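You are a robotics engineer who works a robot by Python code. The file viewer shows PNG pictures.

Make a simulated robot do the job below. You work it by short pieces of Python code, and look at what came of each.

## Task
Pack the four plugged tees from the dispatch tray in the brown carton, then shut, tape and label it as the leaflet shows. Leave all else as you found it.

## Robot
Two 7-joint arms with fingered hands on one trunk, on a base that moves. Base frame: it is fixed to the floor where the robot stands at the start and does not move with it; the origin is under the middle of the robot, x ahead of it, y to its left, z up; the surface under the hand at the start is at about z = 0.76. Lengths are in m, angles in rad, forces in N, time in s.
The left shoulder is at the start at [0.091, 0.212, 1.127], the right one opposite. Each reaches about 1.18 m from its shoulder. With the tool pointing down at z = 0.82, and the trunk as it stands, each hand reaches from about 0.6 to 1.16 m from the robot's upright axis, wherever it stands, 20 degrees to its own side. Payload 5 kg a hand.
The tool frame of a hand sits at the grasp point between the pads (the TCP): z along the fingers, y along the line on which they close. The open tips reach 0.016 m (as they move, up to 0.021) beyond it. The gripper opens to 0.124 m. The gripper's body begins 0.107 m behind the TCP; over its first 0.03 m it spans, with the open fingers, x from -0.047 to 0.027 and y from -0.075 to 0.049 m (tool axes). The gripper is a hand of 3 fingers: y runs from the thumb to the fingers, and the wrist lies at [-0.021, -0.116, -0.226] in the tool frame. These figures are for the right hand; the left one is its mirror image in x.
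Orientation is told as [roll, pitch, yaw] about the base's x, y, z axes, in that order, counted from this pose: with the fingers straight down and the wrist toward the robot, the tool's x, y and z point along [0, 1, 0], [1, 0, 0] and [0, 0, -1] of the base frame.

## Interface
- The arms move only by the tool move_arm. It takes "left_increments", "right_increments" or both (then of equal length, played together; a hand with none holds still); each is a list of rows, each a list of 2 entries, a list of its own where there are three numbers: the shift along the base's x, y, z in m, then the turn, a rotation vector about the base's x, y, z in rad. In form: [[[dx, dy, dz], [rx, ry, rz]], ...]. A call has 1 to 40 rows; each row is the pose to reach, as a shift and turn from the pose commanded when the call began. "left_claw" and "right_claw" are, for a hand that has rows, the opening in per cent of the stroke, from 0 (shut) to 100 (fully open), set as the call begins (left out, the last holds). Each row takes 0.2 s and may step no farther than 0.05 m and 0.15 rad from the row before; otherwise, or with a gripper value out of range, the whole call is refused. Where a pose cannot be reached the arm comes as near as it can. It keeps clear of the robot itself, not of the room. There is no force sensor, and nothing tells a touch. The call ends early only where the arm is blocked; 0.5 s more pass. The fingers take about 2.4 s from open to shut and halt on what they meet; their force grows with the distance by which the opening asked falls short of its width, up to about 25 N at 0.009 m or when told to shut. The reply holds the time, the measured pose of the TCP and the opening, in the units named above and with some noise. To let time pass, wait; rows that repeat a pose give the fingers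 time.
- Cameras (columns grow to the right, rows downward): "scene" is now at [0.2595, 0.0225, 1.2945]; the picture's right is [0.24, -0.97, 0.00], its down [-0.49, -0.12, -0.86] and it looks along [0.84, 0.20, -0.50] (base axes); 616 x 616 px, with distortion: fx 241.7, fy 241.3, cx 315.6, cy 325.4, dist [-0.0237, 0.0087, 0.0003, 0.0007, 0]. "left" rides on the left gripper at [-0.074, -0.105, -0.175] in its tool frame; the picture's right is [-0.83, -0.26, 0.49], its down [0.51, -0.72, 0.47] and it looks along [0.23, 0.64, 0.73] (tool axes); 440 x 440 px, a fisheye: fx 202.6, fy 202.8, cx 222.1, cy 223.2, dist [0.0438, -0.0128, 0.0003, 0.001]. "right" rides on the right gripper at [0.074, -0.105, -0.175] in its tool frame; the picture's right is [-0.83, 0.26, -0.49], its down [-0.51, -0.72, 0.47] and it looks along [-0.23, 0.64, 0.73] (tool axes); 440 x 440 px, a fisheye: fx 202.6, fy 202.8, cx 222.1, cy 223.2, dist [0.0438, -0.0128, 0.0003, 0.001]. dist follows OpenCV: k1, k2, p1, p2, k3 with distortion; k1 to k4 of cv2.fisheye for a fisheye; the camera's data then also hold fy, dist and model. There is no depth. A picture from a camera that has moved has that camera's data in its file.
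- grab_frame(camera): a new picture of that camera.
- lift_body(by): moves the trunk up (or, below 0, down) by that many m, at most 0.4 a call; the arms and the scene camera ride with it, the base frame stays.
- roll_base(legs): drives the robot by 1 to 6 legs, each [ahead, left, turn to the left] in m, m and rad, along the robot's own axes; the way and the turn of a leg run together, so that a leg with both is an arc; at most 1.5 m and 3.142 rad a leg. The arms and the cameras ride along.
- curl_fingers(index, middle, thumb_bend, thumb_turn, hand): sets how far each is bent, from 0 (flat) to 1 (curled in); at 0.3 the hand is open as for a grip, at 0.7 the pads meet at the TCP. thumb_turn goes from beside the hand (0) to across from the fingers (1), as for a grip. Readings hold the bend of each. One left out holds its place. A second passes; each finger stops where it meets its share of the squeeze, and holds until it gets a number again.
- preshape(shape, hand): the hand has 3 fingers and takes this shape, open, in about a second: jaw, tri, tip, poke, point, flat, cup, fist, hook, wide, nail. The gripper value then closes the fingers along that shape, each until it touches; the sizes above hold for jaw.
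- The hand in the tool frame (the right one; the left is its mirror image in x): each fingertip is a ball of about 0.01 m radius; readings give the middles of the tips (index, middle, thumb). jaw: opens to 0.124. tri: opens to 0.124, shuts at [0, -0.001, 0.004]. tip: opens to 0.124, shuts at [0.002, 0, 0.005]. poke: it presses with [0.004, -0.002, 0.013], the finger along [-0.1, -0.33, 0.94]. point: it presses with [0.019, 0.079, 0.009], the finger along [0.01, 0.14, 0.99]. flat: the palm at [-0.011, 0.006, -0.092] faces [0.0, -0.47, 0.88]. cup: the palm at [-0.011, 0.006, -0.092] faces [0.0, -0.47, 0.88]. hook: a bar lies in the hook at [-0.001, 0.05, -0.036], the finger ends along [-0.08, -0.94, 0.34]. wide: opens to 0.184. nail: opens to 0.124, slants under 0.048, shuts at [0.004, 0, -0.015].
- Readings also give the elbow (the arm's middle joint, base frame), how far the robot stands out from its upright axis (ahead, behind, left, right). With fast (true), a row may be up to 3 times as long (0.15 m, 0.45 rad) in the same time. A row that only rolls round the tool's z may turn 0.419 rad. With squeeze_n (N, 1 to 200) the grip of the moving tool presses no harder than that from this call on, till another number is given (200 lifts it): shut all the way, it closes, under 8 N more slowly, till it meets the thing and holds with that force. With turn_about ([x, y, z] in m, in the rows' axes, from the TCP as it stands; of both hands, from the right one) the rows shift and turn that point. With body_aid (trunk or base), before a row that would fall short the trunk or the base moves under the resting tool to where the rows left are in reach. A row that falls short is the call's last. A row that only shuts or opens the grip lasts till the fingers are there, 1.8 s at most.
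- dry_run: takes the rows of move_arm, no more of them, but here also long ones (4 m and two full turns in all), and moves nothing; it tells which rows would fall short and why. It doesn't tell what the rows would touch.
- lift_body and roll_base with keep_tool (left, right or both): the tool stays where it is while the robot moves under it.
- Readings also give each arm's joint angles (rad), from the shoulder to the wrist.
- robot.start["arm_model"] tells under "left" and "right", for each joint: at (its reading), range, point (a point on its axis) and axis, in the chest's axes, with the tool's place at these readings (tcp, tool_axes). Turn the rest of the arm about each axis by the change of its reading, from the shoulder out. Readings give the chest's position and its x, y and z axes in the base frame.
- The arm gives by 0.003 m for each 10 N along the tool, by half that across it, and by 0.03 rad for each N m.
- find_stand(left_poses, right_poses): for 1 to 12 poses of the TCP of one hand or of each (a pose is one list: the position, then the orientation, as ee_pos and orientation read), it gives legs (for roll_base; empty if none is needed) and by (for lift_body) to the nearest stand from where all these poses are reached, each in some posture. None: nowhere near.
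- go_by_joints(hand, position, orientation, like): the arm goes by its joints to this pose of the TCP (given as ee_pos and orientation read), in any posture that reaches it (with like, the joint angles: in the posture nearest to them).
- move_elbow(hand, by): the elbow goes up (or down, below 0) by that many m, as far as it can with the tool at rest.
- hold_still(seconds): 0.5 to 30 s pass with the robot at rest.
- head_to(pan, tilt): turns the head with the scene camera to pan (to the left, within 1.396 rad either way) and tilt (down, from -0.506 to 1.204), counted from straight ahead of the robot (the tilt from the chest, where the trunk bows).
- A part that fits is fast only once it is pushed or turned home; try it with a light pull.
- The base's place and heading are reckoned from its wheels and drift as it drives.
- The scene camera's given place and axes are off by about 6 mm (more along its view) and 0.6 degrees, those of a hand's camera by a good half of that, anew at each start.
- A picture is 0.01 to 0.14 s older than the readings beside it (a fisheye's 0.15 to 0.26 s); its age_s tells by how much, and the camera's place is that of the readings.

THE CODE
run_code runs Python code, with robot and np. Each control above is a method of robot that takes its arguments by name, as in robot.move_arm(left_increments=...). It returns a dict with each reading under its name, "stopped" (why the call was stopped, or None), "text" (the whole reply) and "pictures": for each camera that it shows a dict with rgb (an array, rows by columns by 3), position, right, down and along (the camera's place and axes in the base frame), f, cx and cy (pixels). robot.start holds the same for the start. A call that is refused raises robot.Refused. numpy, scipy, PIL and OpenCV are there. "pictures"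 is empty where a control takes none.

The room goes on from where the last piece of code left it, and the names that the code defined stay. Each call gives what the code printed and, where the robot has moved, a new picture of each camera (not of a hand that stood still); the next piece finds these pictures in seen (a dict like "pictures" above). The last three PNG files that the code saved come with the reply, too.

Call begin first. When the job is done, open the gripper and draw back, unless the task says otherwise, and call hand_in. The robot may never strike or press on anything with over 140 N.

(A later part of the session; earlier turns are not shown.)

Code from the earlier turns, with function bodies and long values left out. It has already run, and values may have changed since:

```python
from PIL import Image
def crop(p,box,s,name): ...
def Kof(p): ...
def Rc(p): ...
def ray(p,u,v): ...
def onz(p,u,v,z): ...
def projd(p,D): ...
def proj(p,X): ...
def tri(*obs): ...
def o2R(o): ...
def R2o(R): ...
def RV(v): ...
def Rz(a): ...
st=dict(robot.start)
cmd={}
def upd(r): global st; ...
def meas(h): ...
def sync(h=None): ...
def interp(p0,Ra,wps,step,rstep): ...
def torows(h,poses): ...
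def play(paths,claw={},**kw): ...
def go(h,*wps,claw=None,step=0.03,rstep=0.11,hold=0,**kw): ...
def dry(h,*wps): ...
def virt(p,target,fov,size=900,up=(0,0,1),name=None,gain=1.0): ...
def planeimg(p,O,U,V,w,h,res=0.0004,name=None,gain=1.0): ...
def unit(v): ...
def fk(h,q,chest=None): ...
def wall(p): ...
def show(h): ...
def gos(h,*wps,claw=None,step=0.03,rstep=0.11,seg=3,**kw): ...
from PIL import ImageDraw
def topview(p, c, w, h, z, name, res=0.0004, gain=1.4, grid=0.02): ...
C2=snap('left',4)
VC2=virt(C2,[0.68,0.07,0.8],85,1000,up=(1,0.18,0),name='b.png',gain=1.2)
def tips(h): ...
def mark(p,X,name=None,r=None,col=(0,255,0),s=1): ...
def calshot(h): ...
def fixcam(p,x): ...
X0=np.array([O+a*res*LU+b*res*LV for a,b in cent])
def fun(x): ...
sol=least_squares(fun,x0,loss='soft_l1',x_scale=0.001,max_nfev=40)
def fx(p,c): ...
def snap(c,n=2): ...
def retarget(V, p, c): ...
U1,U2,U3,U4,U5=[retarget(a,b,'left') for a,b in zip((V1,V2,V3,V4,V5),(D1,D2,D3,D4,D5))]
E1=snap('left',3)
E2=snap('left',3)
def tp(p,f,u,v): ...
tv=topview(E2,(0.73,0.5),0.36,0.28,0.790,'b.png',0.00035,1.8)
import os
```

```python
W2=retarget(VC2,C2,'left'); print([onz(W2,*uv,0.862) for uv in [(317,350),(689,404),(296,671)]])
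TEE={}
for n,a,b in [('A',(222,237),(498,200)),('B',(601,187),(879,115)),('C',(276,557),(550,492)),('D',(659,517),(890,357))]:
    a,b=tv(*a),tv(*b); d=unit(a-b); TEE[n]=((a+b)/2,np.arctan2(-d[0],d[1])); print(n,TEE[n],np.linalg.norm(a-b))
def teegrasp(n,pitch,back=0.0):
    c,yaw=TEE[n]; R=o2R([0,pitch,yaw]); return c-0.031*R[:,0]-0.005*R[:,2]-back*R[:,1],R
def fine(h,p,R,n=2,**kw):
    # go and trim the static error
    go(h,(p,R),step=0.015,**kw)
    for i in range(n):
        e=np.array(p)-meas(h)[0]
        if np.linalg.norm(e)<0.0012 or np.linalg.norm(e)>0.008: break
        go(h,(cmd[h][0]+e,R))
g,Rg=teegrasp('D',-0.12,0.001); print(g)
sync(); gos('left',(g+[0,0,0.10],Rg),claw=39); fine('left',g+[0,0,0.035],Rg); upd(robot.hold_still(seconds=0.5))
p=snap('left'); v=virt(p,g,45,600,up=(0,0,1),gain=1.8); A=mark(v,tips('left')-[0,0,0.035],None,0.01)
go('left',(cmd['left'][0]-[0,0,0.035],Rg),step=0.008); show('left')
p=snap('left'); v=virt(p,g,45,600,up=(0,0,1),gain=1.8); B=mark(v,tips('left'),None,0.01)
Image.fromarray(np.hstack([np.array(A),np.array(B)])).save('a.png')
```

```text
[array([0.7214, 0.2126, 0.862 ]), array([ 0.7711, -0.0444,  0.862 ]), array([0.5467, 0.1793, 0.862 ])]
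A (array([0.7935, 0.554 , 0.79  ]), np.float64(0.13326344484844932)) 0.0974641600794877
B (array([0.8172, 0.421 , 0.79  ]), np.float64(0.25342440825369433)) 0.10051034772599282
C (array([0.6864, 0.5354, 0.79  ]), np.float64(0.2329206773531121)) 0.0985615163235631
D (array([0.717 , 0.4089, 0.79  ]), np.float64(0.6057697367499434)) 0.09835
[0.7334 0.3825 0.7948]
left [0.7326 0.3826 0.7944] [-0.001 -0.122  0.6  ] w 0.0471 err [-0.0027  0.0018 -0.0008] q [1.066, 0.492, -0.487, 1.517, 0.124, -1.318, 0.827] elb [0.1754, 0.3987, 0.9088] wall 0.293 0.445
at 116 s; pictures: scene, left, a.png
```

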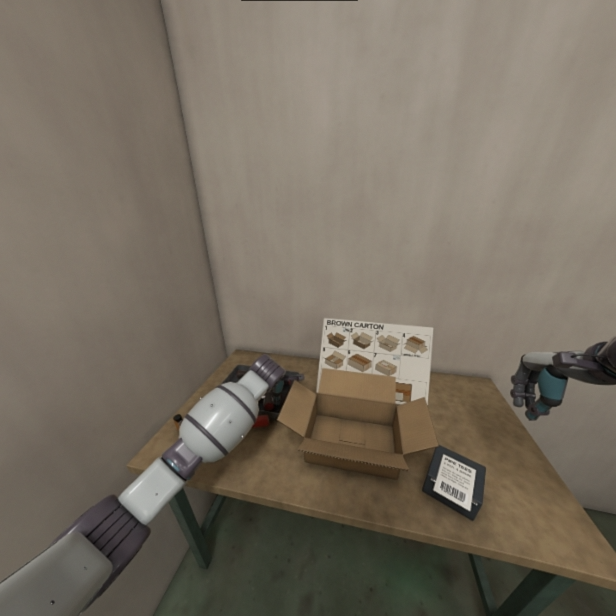

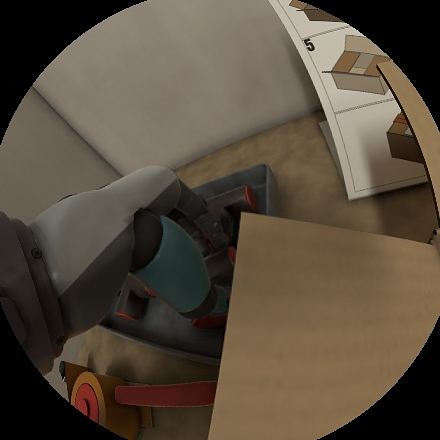

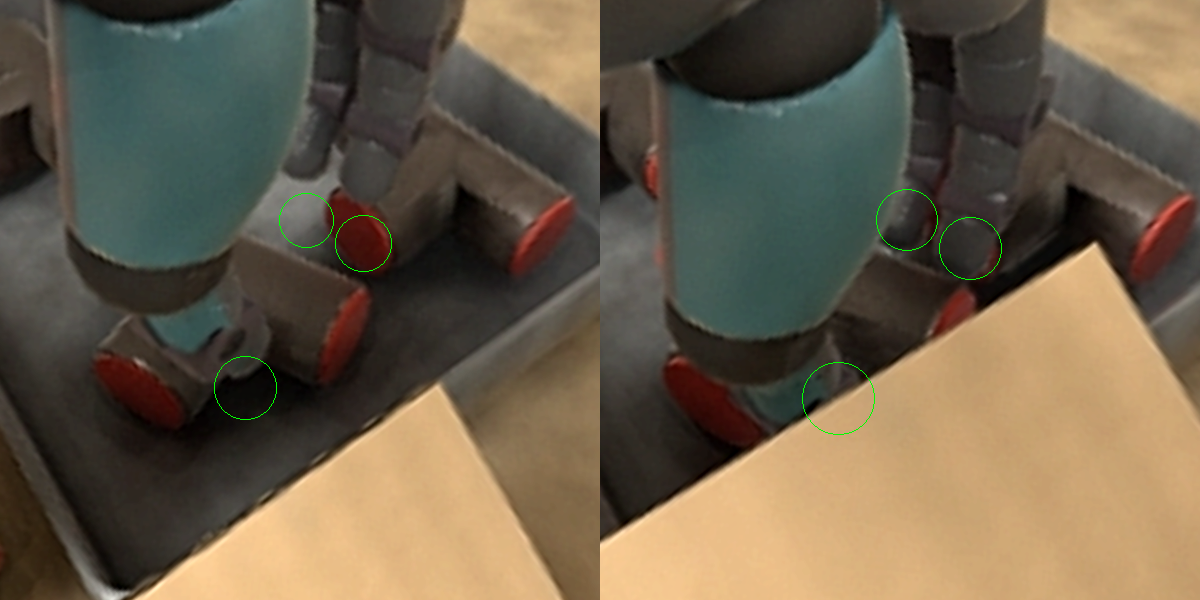

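```python
def grip(h,c,n=1,**kw):
    r=play({h:[cmd[h]]*n},{h:c},**kw); return st[h+'_grip_width']
print(grip('left',0,3),st['left_fingertips'])
go('left',(cmd['left'][0]+[0,0,0.04],None),step=0.01); show('left')
go('left',(cmd['left'][0]+[0,0,0.08],None),step=0.02); show('left')
p=snap('left'); virt(p,meas('left')[0],45,600,up=(0,0,1),gain=1.8,name='a.png');
```

```text
0.0313 [[-0.009, 0.0254, 0.0043], [0.0161, 0.0262, 0.0037], [0.0004, -0.0266, 0.0032]]
left [0.7334 0.3828 0.8353] [-0.001 -0.124  0.602] w 0.0137 err [-0.0019  0.002   0.0001] q [1.098, 0.497, -0.469, 1.56, 0.147, -1.388, 0.803] elb [0.1894, 0.4044, 0.9149] wall 0.290 0.445
left [0.7325 0.3821 0.9145] [-0.001 -0.124  0.602] w 0.0 err [-0.0028  0.0013 -0.0007] q [1.18, 0.51, -0.45, 1.623, 0.194, -1.517, 0.766] elb [0.2145, 0.412, 0.9452] wall 0.284 0.445
at 120 s; pictures: scene, left, a.png
```

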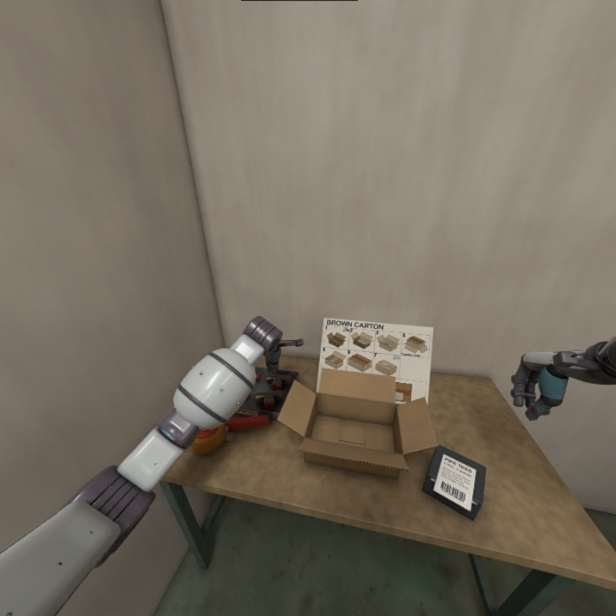

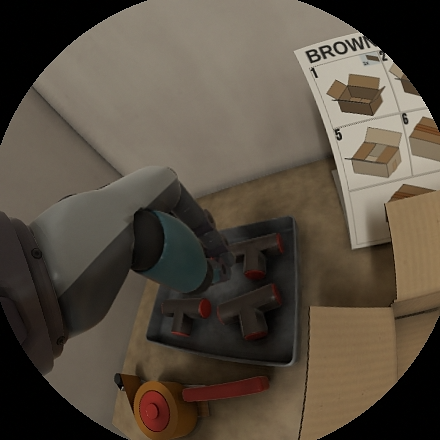

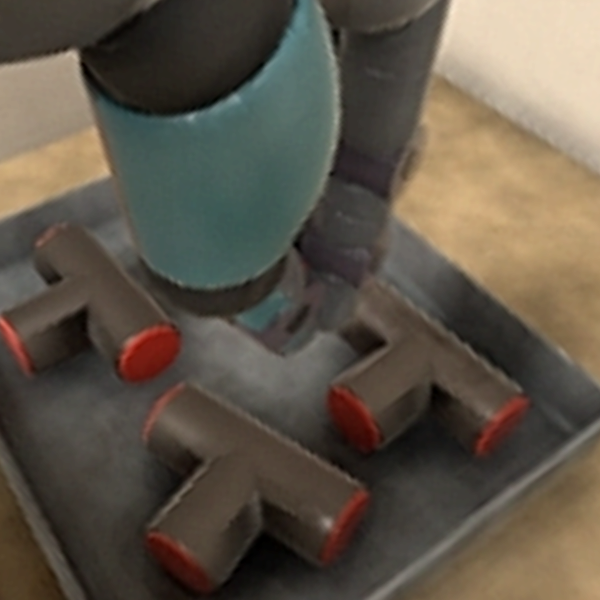

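```python
sync(); gos('left',([0.78,0.52,0.90],o2R([0,0,0.2])),claw=66); upd(robot.hold_still(seconds=1.0)); show('left'); print(st['left_fingertips'])
E3=snap('left',3); tv=topview(E3,(0.73,0.5),0.36,0.28,0.790,'a.png',0.00035,1.8)
print('rim',tri((U1,927,228),(U4,676,108),(U5,862,135)))
```

```text
left [0.7796 0.5195 0.9   ] [0.003 0.002 0.205] w 0.0783 err [-0.0004 -0.0005  0.    ] q [1.363, 0.583, -0.41, 1.14, 0.653, -1.243, 0.103] elb [0.2387, 0.4499, 1.0177] wall 0.252 0.260
[[-0.0073, 0.0506, 0.0057], [0.0161, 0.0494, 0.0044], [-0.0006, -0.0513, 0.0034]]
a.png origin [0.87 0.68 0.79] res 0.00035
rim (array([0.6515, 0.3157, 0.7978]), array([0.0019, 0.001 , 0.0011]))
at 125 s; pictures: scene, left, a.png
```

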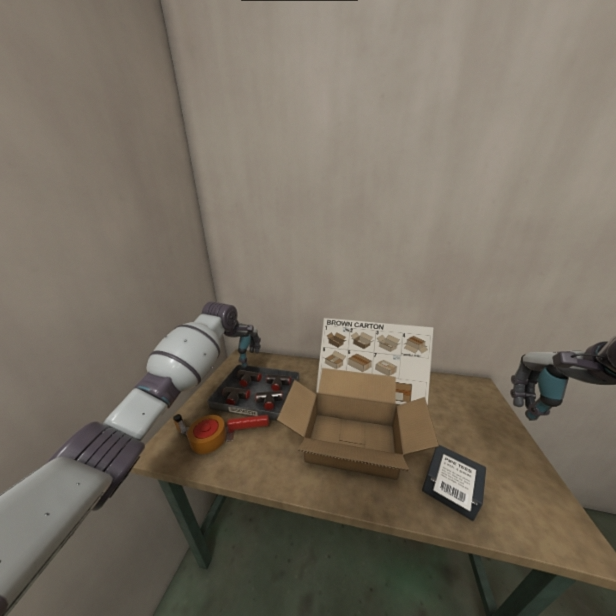

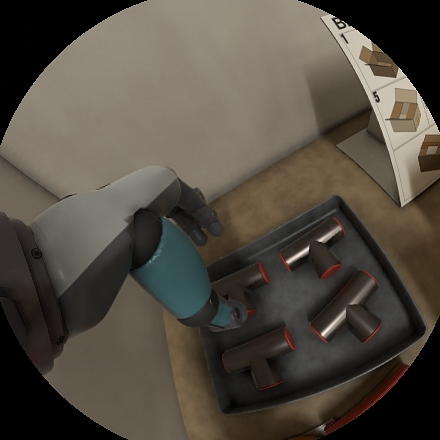

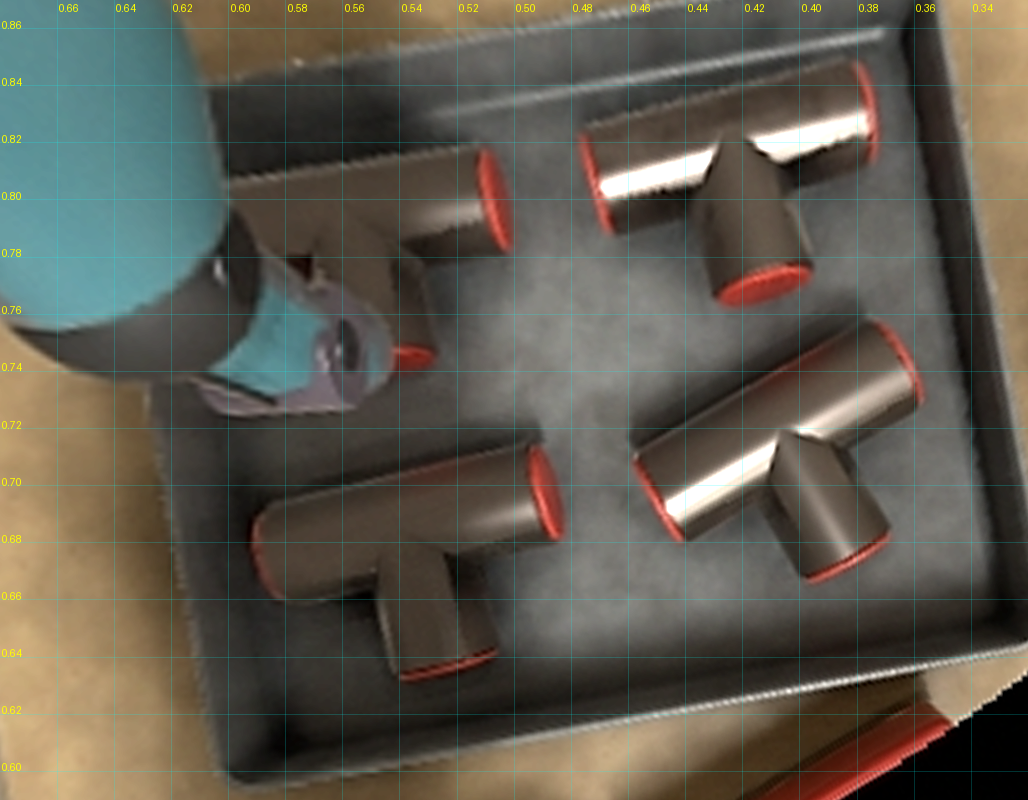

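```python
def settee(n,a,b):
    a,b=tv(*a),tv(*b); d=unit(a-b); TEE[n]=((a+b)/2,np.arctan2(-d[0],d[1])); print(n,TEE[n],np.linalg.norm(a-b))
settee('D',(659,498),(898,361)); settee('B',(596,184),(866,112))
def teegrasp(n,pitch,back=0.0,z=0.788):
    c,yaw=TEE[n]; R=o2R([0,pitch,yaw]); g=c-(0.0168+back)*np.array([np.cos(yaw),np.sin(yaw),0])-0.004*R[:,2]*[1,1,0]-0.001*R[:,0]; g[2]=z; return g,R
g,Rg=teegrasp('D',-0.06,0.001); print(g)
sync(); gos('left',(g+[0,0,0.10],Rg)); fine('left',g+[0,0,0.04],Rg); 
go('left',(cmd['left'][0]-[0,0,0.04],Rg),step=0.008); show('left'); print(st['left_fingertips'])
p=snap('left'); v=virt(p,g,45,600,up=(0,0,1),gain=1.8); A=mark(v,tips('left'),None,0.01)
print(grip('left',0,3),st['left_fingertips'],st['left_bend']); show('left')
for i in range(3):
    go('left',(cmd['left'][0]+[0,0,0.008],None),step=0.004); show('left'); print(st['left_fingertips'])
p=snap('left'); v=virt(p,g,45,600,up=(0,0,1),gain=1.8); B=mark(v,tips('left'),None,0.01)
Image.fromarray(np.hstack([np.array(A),np.array(B)])).save('a.png')
```

```text
D (array([0.7197, 0.4075, 0.79  ]), np.float64(0.5204968563336443)) 0.09641848889087613
B (array([0.8182, 0.4241, 0.79  ]), np.float64(0.26060239174734107)) 0.09780230058643813
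[0.7045 0.3977 0.788 ]
left [0.704  0.3973 0.7886] [ 0.001 -0.059  0.522] w 0.0833 err [ 0.0008  0.0009 -0.0001] q [1.031, 0.55, -0.452, 1.559, 0.251, -1.319, 0.726] elb [0.1559, 0.4213, 0.908] wall 0.267 0.409
[[-0.0073, 0.0506, 0.0057], [0.0161, 0.0494, 0.0044], [0.0011, -0.0527, 0.0033]]
0.0638 [[-0.009, 0.0439, 0.0044], [0.0148, 0.0441, 0.0049], [0.0004, -0.0429, 0.0037]] [0.48, 0.48, 0.5, 1.0]
left [0.7041 0.3977 0.7887] [ 0.001 -0.059  0.522] w 0.0638 err [ 0.0009  0.0013 -0.    ] q [1.031, 0.55, -0.452, 1.559, 0.251, -1.319, 0.726] elb [0.1559, 0.4213, 0.908] wall 0.267 0.409
left [0.7034 0.3981 0.7942] [ 0.    -0.056  0.519] w 0.0636 err [ 0.0002  0.0017 -0.0025] q [1.037, 0.55, -0.449, 1.566, 0.257, -1.33, 0.723] elb [0.1535, 0.4215, 0.91] wall 0.268 0.410
[[-0.0085, 0.0436, 0.0053], [0.0148, 0.0441, 0.0049], [0.0004, -0.0429, 0.0037]]
left [0.7027 0.3978 0.8037] [ 0.    -0.056  0.521] w 0.0636 err [-0.0005  0.0014 -0.001 ] q [1.044, 0.552, -0.445, 1.578, 0.26, -1.349, 0.719] elb [0.1586, 0.4227, 0.911] wall 0.267 0.411
[[-0.0085, 0.0436, 0.0053], [0.0148, 0.0441, 0.0049], [0.0004, -0.0429, 0.0037]]
left [0.7049 0.3964 0.8124] [ 0.    -0.056  0.519] w 0.0636 err [ 0.0017  0.     -0.0003] q [1.051, 0.553, -0.442, 1.583, 0.265, -1.361, 0.716] elb [0.1627, 0.425, 0.916] wall 0.267 0.410
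[[-0.0085, 0.0436, 0.0053], [0.0148, 0.0441, 0.0049], [0.0004, -0.0429, 0.0037]]
at 135 s; pictures: scene, left, a.png
```

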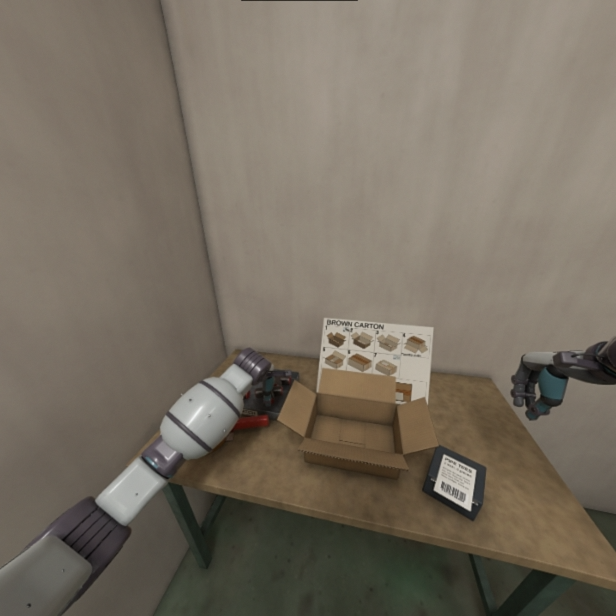

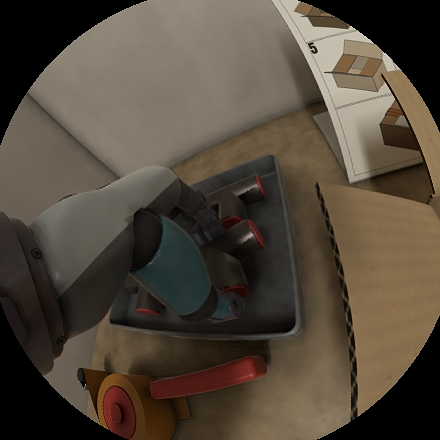

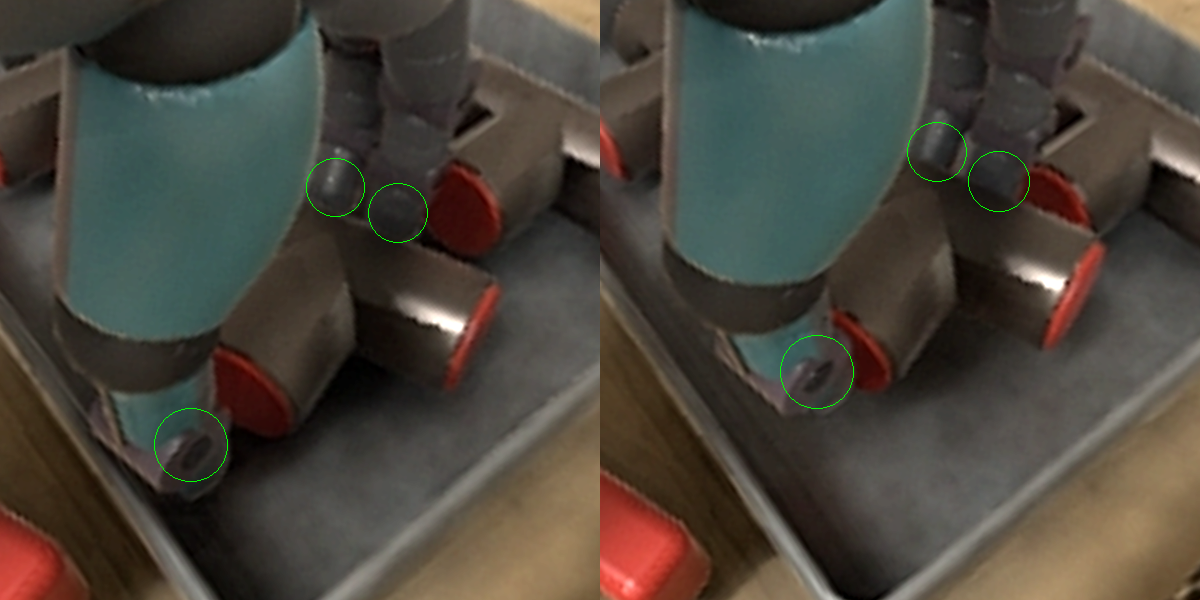

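```python
CC=np.array([0.658,0.066,0]); CY=0.188
def cf(u,v,z): return CC+Rz(CY)@np.array([u,v,z])
def icf(p): return (np.asarray(p)-CC)@Rz(CY)
def co(r,p,y): return o2R([r,p,y+CY])
go('left',([0.705,0.397,0.90],None),([0.705,0.397,0.965],None),step=0.015)
gos('left',(cf(0.005,0.076,0.965),co(0,-0.06,0)),step=0.02,rstep=0.05,seg=10); upd(robot.hold_still(seconds=0.5)); show('left')
def cview(p,z,name,w=0.44,h=0.34,res=0.0004,gain=1.2,c=(0,0)):
    O=cf(c[0]+h/2,c[1]+w/2,z); U=Rz(CY)@[0,-1,0]; V=Rz(CY)@[-1,0,0]
    I=Image.fromarray(planeimg(p,O,U,V,w,h,res,None,gain)); d=ImageDraw.Draw(I,'RGBA')
    for u in np.arange(np.ceil((c[0]-h/2)/0.02)*0.02,c[0]+h/2,0.02):
        y=(c[0]+h/2-u)/res; d.line([(0,y),(I.width,y)],fill=(0,255,255,45)); d.text((2,y-10),'%.2f'%u,fill=(255,255,0,255))
    for v in np.arange(np.ceil((c[1]-w/2)/0.02)*0.02,c[1]+w/2,0.02):
        x=(c[1]+w/2-v)/res; d.line([(x,0),(x,I.height)],fill=(0,255,255,45)); d.text((x+2,2),'%.2f'%v,fill=(255,255,0,255))
    q=[((c[1]+w/2-v)/res,(c[0]+h/2-u)/res) for u,v in [(.09,.13),(.09,-.13),(-.09,-.13),(-.09,.13),(.09,.13)]]; d.line(q,fill=(0,255,0,140))
    if name: I.save(name)
    return I
p=snap('left',3); cview(p,0.862,'a.png'); cview(fx(C2,'left'),0.862,'b.png');
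```

```text
left [0.6493 0.142  0.9674] [-0.001 -0.055  0.189] w 0.0632 err [0.0006 0.0004 0.0024] q [1.197, 0.4, -0.602, 1.965, 0.346, -1.749, 0.702] elb [0.24, 0.367, 0.931] wall 0.339 0.611
at 142 s; pictures: scene, left, a.png, b.png
```

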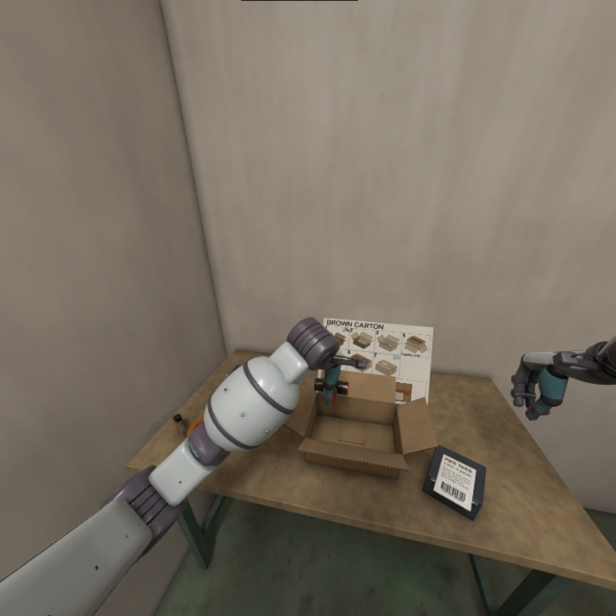

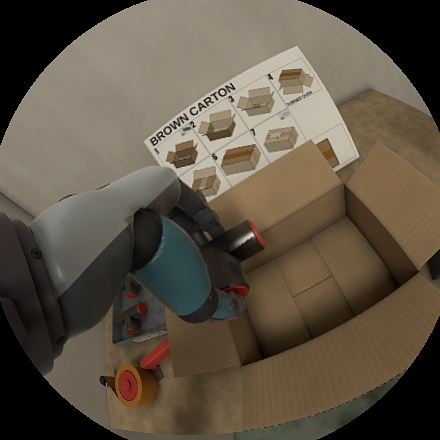

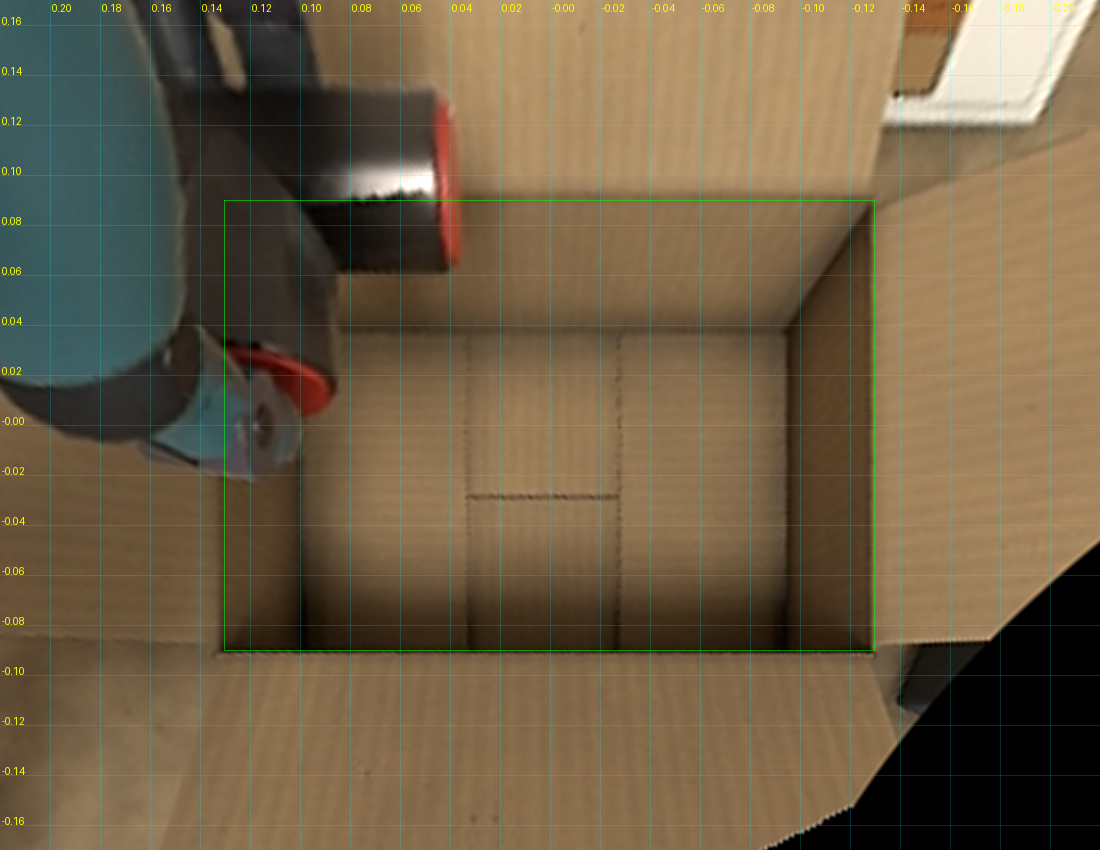

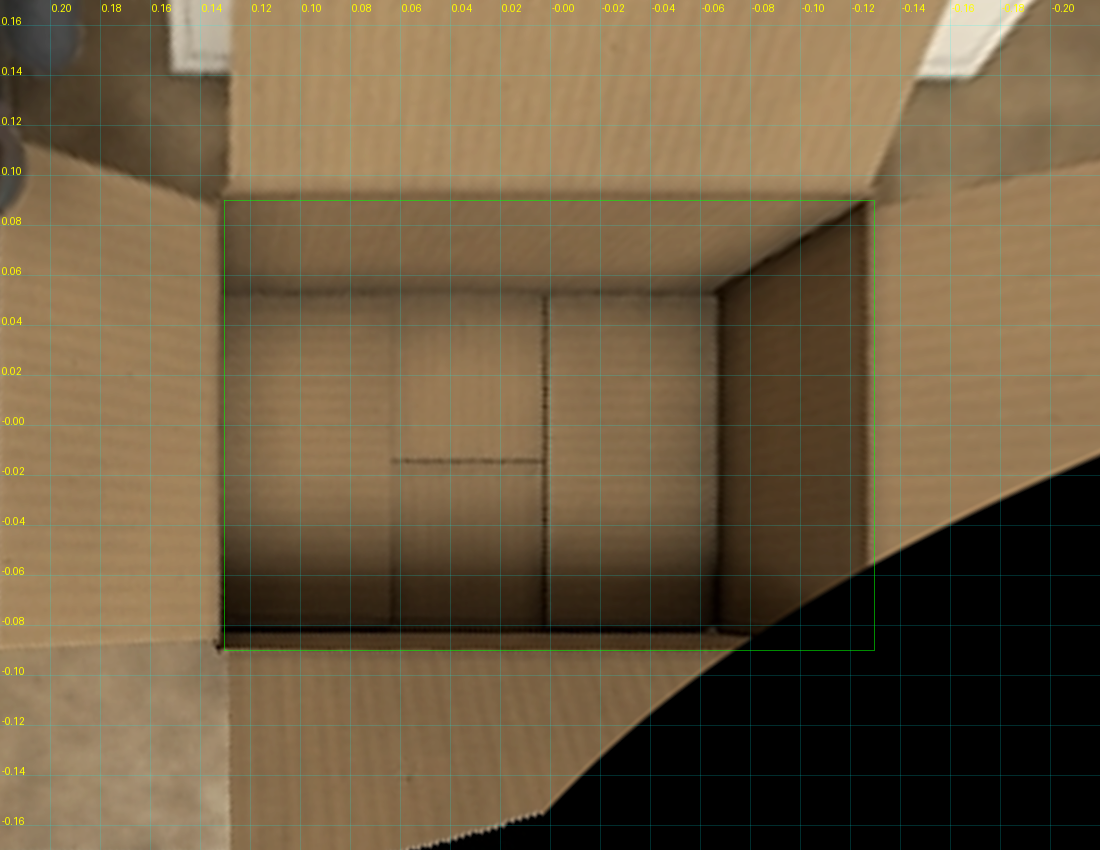

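```python
upd(robot.move_elbow(hand='left',by=0.06)); show('left')
Rp=co(0,-0.06,0)
go('left',(cf(0.005,0.074,0.83),Rp),step=0.015); show('left')
go('left',(cf(0.005,0.074,0.783),Rp),step=0.007); show('left'); print(st['left_fingertips'])
print(grip('left',62,3))
go('left',(cf(0.005,0.074,0.84),Rp),step=0.015); upd(robot.hold_still(seconds=0.5))
p=snap('left',3); cview(p,0.7825,'a.png',0.32,0.24,gain=1.8);
```

```text
left [0.6499 0.142  0.9656] [ 0.004 -0.061  0.186] w 0.0632 err [0.0012 0.0004 0.0006] q [1.325, 0.538, -0.796, 1.967, 0.476, -1.667, 0.878] elb [0.2431, 0.4229, 0.9831] wall 0.283 0.611
left [0.6494 0.1416 0.8306] [ 0.003 -0.059  0.187] w 0.0632 err [0.0003 0.002  0.0006] q [1.166, 0.553, -0.871, 1.883, 0.339, -1.452, 0.911] elb [0.1955, 0.4184, 0.9364] wall 0.278 0.611
left [0.6496 0.1402 0.7914] [-0.001 -0.062  0.19 ] w 0.0629 err [0.0005 0.0006 0.0084] q [1.121, 0.543, -0.881, 1.838, 0.291, -1.382, 0.916] elb [0.1822, 0.4115, 0.9236] wall 0.280 0.609
[[-0.0085, 0.0436, 0.0053], [0.0148, 0.0441, 0.0049], [0.0002, -0.0427, 0.0032]]
0.0813
at 151 s; pictures: scene, left, a.png
```

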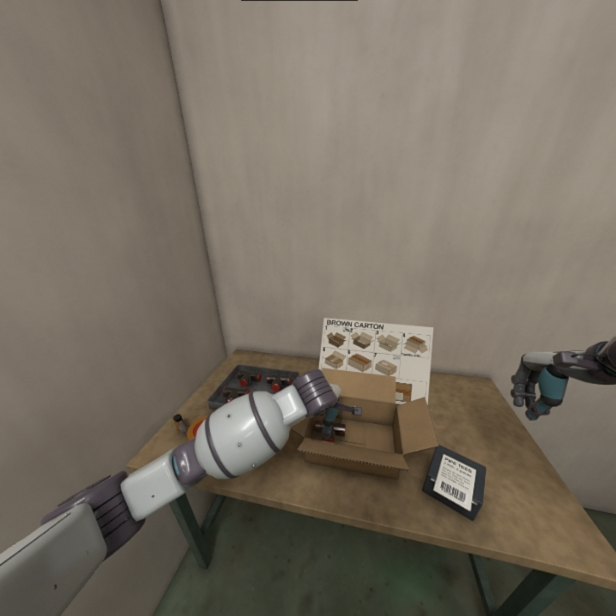

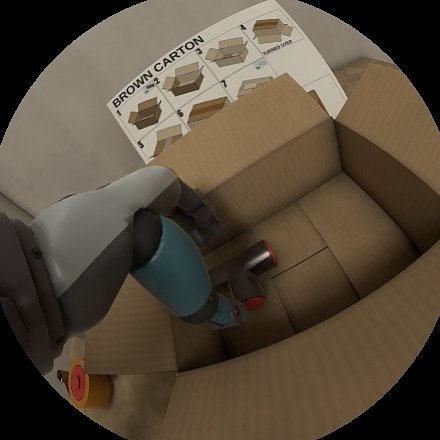

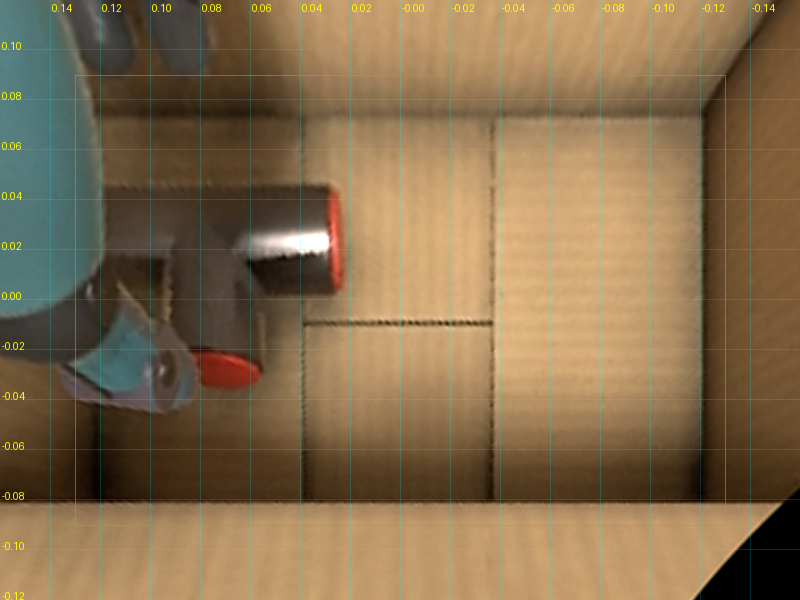

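```python
def cpt(u,v,z,w,h,res=0.0004,c=(0,0)): return cf(c[0]+h/2-v*res,c[1]+w/2-u*res,z)
pa=p
go('left',(cf(0.03,0.11,0.95),co(0,0.1,-0.2)),step=0.03,claw=0); upd(robot.hold_still(seconds=1.5)); show('left')
pb=snap('left',3); cview(pb,0.7825,'a.png',0.32,0.24,gain=1.8)
s=snap('scene',3); cview(s,0.7825,'b.png',0.32,0.24,gain=1.8);
```

```text
left [0.6671 0.1838 0.95  ] [ 0.005  0.1   -0.016] w 0.0002 err [0.0002 0.0041 0.    ] q [1.374, 0.579, -0.771, 1.799, 0.737, -1.583, 0.6] elb [0.2417, 0.4394, 1.0088] wall 0.263 0.553
at 154 s; pictures: scene, left, a.png, b.png
```

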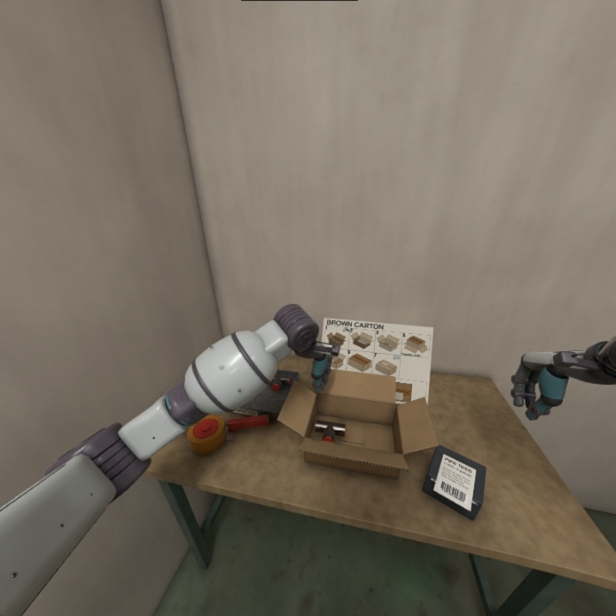

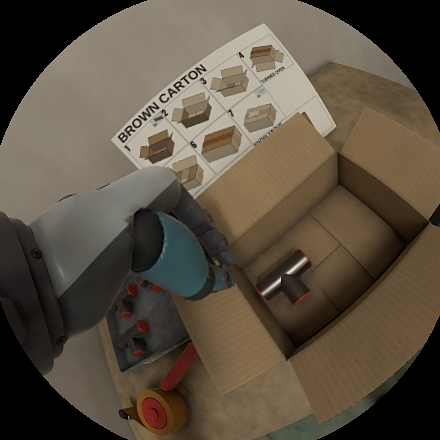

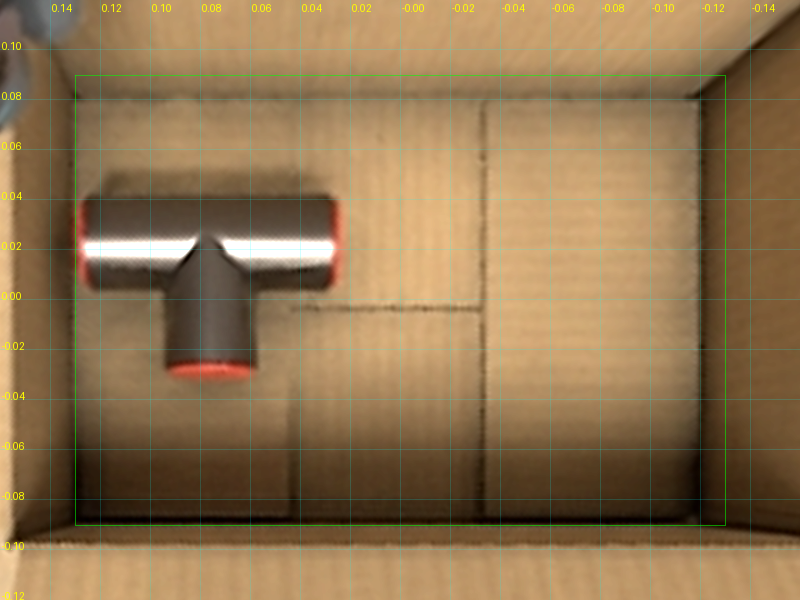

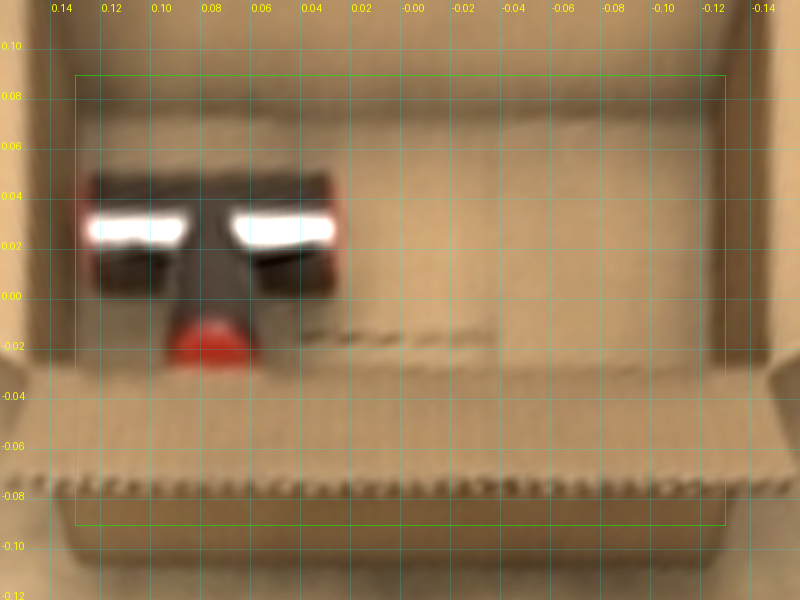

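```python
def probe(h,d,maxd,step=0.002,thr=0.002,verbose=True):
    d=unit(d); e0=(meas(h)[0]-cmd[h][0])@d; log=[]
    for i in range(int(maxd/step)):
        go(h,(cmd[h][0]+d*step,None)); e=(meas(h)[0]-cmd[h][0])@d-e0; log.append((round(float(meas(h)[0]@d),4),round(float(e),4)))
        if e<-thr: break
    if verbose: print(log)
    return meas(h)[0]
sync(); Rp=co(0,0,0)
go('left',(cf(0.0,-0.07,0.93),Rp),(cf(0.0,-0.07,0.80),Rp),step=0.025); show('left')
z=probe('left',[0,0,-1],0.03,thr=0.003); print(st['left_fingertips'])
go('left',(cf(0.0,-0.07,0.84),Rp))
```

```text
left [ 0.67   -0.0055  0.801 ] [-0.005 -0.001  0.187] w 0.0002 err [-0.0011 -0.0027  0.001 ] q [1.248, 0.307, -1.021, 1.714, 0.274, -1.524, 1.021] elb [0.2671, 0.3148, 0.9262] wall 0.388 0.755
[(-0.7977, 0.0013), (-0.7969, 0.0001), (-0.7937, 0.0013), (-0.7927, 0.0003), (-0.7911, -0.0001), (-0.7873, 0.0017), (-0.7857, 0.0013), (-0.7844, 0.0006), (-0.7826, 0.0004), (-0.7825, -0.0015), (-0.7824, -0.0034)]
[[-0.0042, 0.0059, 0.0041], [0.0163, 0.0021, 0.0037], [0.0032, -0.0051, 0.0018]]
at 164 s; pictures: scene, left
```

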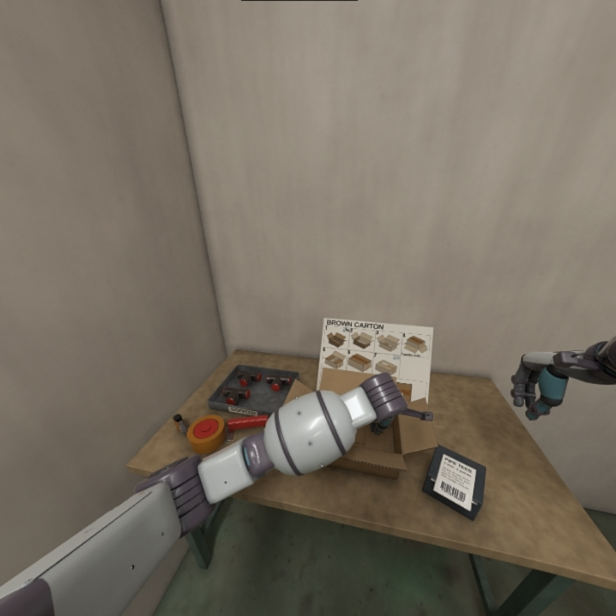

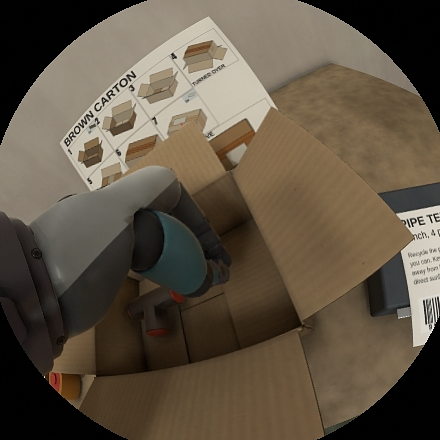

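```python
go('left',(cf(0.0,-0.07,0.97),co(0,0,0)),step=0.04)
gos('left',([0.72,0.40,0.98],o2R([0,0,0.25])),([0.82,0.50,0.87],o2R([0,0,0.25])),claw=66,seg=5); upd(robot.hold_still(seconds=1.0)); show('left')
E4=snap('left',3); tv=topview(E4,(0.73,0.5),0.36,0.28,0.783,'a.png',0.00035,1.8)
```

```text
left [0.8204 0.4974 0.8704] [-0.003  0.001  0.255] w 0.0821 err [ 0.0004 -0.0026  0.0004] q [1.473, 0.585, -0.674, 1.012, 0.728, -1.107, 0.251] elb [0.2638, 0.45, 1.0462] wall 0.260 0.297
a.png origin [0.87  0.68  0.783] res 0.00035
at 172 s; pictures: scene, left, a.png
```

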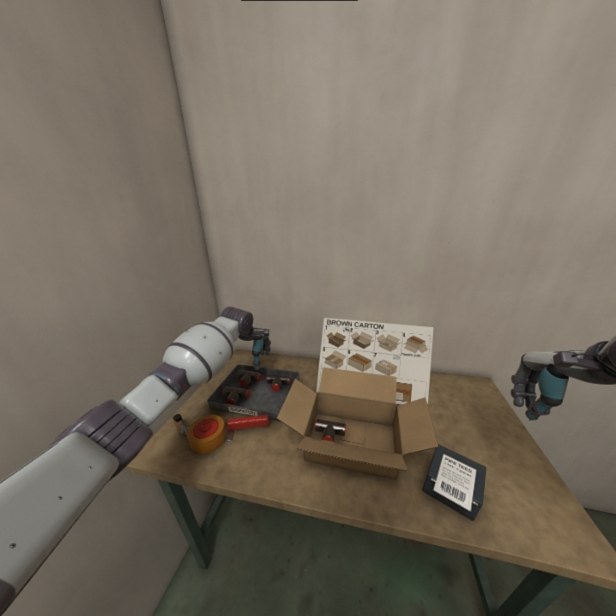

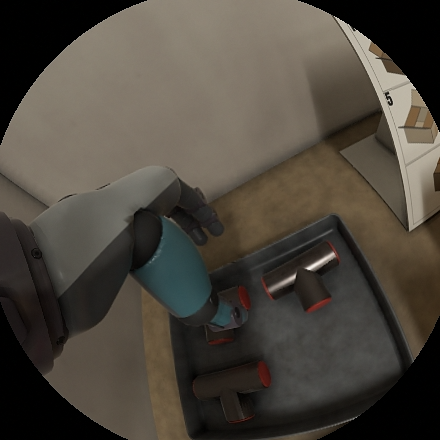

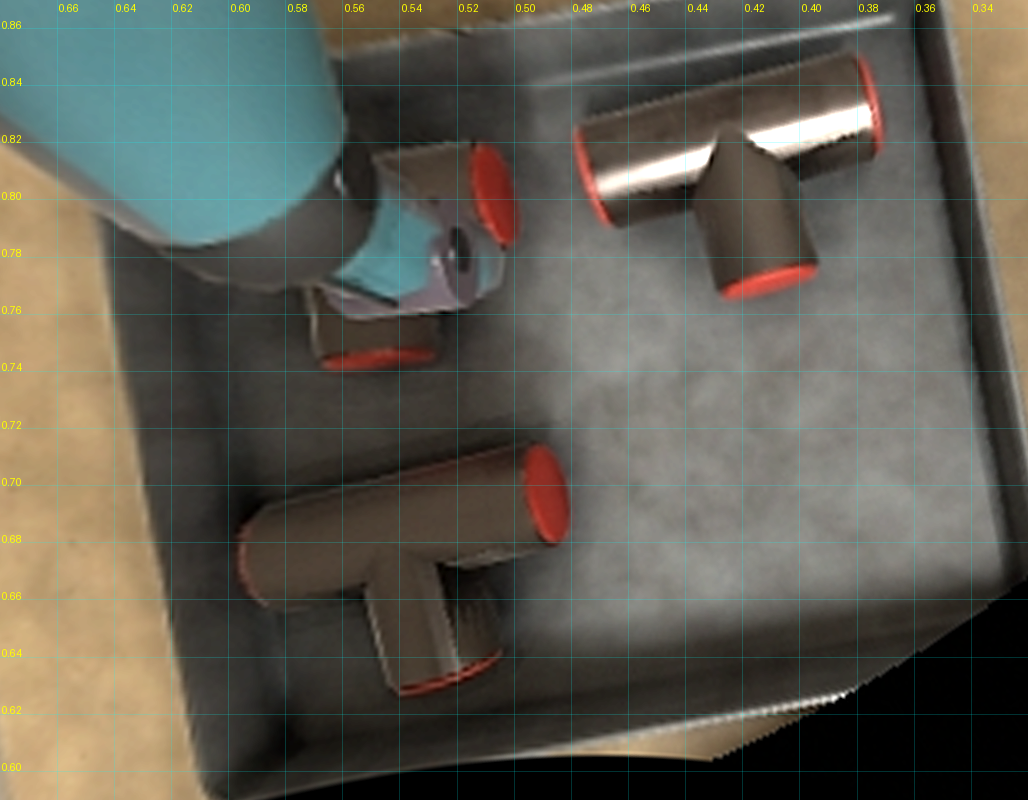

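```python
settee('B',(593,177),(869,103))
def dragpick(n,drag=0.02,pitch=-0.1):
    c,yaw=TEE[n]; R=o2R([0,pitch,yaw]); e=np.array([np.cos(yaw),np.sin(yaw),0])
    ft=np.array(st['left_fingertips'])[:2].mean(0)*[0,1,1]
    tip=c+0.0265*e; tip[2]=0.795; g=tip-R@ft-0.001*R[:,0]
    sync(); go('left',(g+[0,0,0.05],R)); fine('left',g+[0,0,0.025],R)
    go('left',(cmd['left'][0]-[0,0,0.025],R),step=0.007); show('left')
    go('left',(cmd['left'][0]-drag*e,R),step=0.005); go('left',(cmd['left'][0]+0.006*e,R),step=0.005)
    q=cmd['left'][0].copy(); q[2]-=meas('left')[0][2]-0.786
    go('left',(q,R),step=0.005); show('left')
    p=snap('left'); v=virt(p,meas('left')[0],50,600,up=(0,0,1),gain=1.8); return mark(v,tips('left'),None,0.01)
A=dragpick('B'); A.save('a.png')
```

```text
B (array([0.821 , 0.4241, 0.783 ]), np.float64(0.26195496080530095)) 0.10001184929797063
left [0.7982 0.4168 0.7966] [-0.001 -0.103  0.256] w 0.0821 err [-0.0003  0.0001 -0.0008] q [1.281, 0.588, -0.691, 1.241, 0.541, -1.007, 0.485] elb [0.2203, 0.4416, 0.9811] wall 0.259 0.375
left [0.7862 0.4127 0.7866] [-0.003 -0.099  0.258] w 0.0817 err [ 0.0013 -0.0004  0.0009] q [1.25, 0.609, -0.7, 1.281, 0.534, -1.002, 0.517] elb [0.2059, 0.4499, 0.9771] wall 0.250 0.375
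at 179 s; pictures: scene, left, a.png
```

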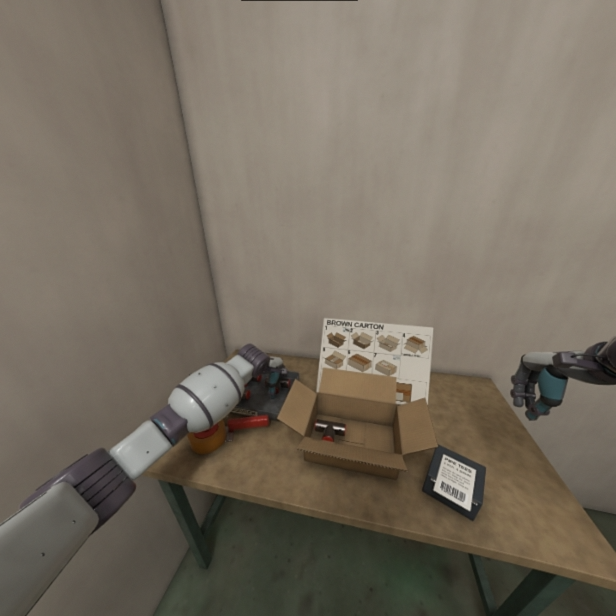

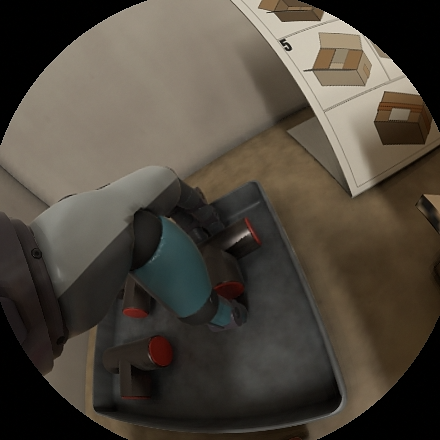

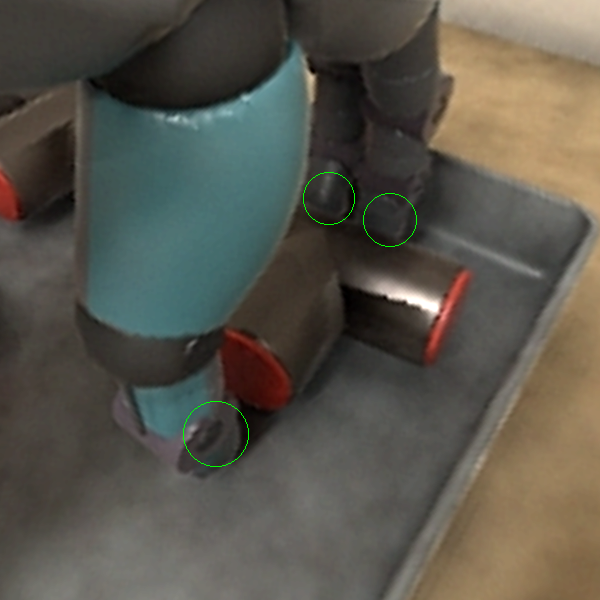

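```python
def closelift(yaw,z=0.784):
    q=cmd['left'][0].copy(); q[2]-=meas('left')[0][2]-z
    go('left',(q,o2R([0,-0.02,yaw])),step=0.003,rstep=0.03); show('left')
    w0=grip('left',0,3); print(w0,st['left_fingertips'])
    go('left',(cmd['left'][0]+[0,0,0.02],None),step=0.004); w1=st['left_grip_width']
    if abs(w1-w0)>0.002 or w1<0.055: print('slip',w1); return False
    go('left',(cmd['left'][0]+[0,0,0.04],None),step=0.01); w1=st['left_grip_width']; print(w1)
    p=snap('left'); v=virt(p,meas('left')[0],50,600,up=(0,0,1),gain=1.8); mark(v,tips('left'),'a.png',0.01)
    return abs(w1-w0)<0.002
def carry(u,v,pitch=-0.02):
    sync(); q=cmd['left'][0].copy(); q[2]=0.965
    go('left',(q,None),step=0.02)
    gos('left',(cf(u,v,0.965),co(0,pitch,0)),step=0.025,rstep=0.05,seg=8); show('left')
if closelift(TEE['B'][1]): carry(0.005,-0.032)
```

```text
left [0.7865 0.4124 0.7826] [-0.001 -0.025  0.257] w 0.0817 err [ 0.0016 -0.0007 -0.0005] q [1.29, 0.585, -0.709, 1.222, 0.59, -1.058, 0.468] elb [0.2215, 0.4444, 0.9831] wall 0.261 0.376
0.0647 [[-0.0091, 0.046, 0.005], [0.0158, 0.0467, 0.0048], [0.0002, -0.0405, 0.004]]
0.0329
at 185 s; pictures: scene, left, a.png
```

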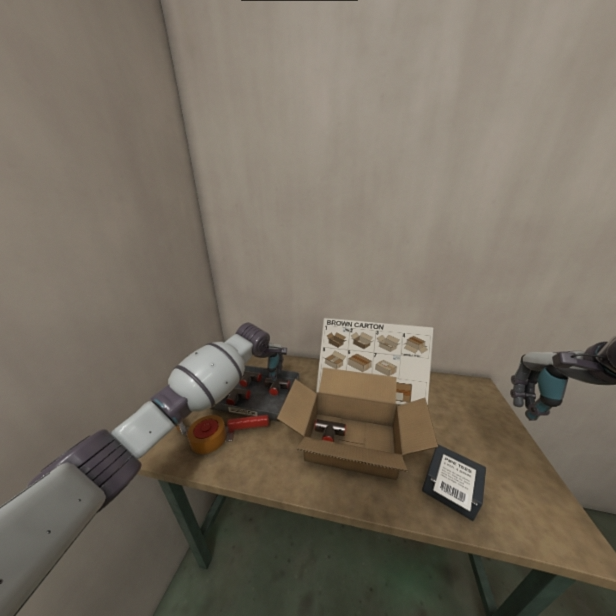

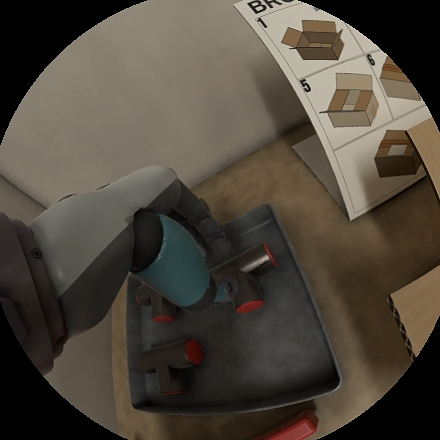

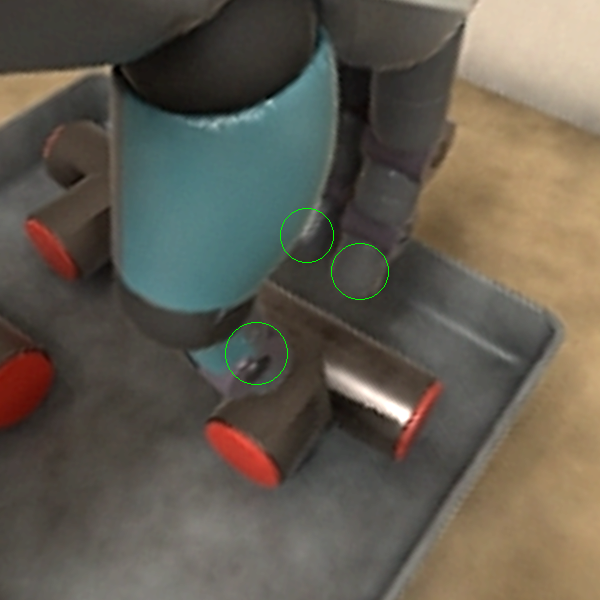

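```python
sync(); go('left',([0.80,0.49,0.87],o2R([0,0,0.25])),claw=66); upd(robot.hold_still(seconds=1.0)); show('left')
E5=snap('left',3); tv=topview(E5,(0.73,0.5),0.36,0.28,0.782,'a.png',0.00035,1.8)
go('left',([0.71,0.40,0.86],o2R([0,0,0.25])),([0.71,0.40,0.79],o2R([0,0,0.25])),claw=30,step=0.02); print(st['left_fingertips'])
probe('left',[0,0,-1],0.02,thr=0.0025); print(st['left_fingertips'])
go('left',([0.71,0.40,0.85],o2R([0,0,0.25])))
```

```text
left [0.7995 0.4902 0.8707] [ 0.004 -0.007  0.248] w 0.0792 err [-0.0005  0.0002  0.0007] q [1.419, 0.623, -0.667, 1.115, 0.717, -1.126, 0.291] elb [0.2412, 0.4587, 1.0382] wall 0.243 0.301
a.png origin [0.87  0.68  0.782] res 0.00035
[[-0.0076, 0.0264, 0.0046], [0.0159, 0.0273, 0.0042], [-0.0004, -0.0297, 0.002]]
[(-0.7918, 0.0046), (-0.7867, 0.0077), (-0.7856, 0.0068), (-0.7822, 0.0082), (-0.7807, 0.0077), (-0.7798, 0.0066), (-0.78, 0.0044), (-0.7802, 0.0022), (-0.7803, 0.0001), (-0.7802, -0.0018)]
[[-0.0079, 0.0285, 0.0052], [0.0149, 0.0282, 0.0054], [0.0, -0.0294, 0.0033]]
at 198 s; pictures: scene, left, a.png
```

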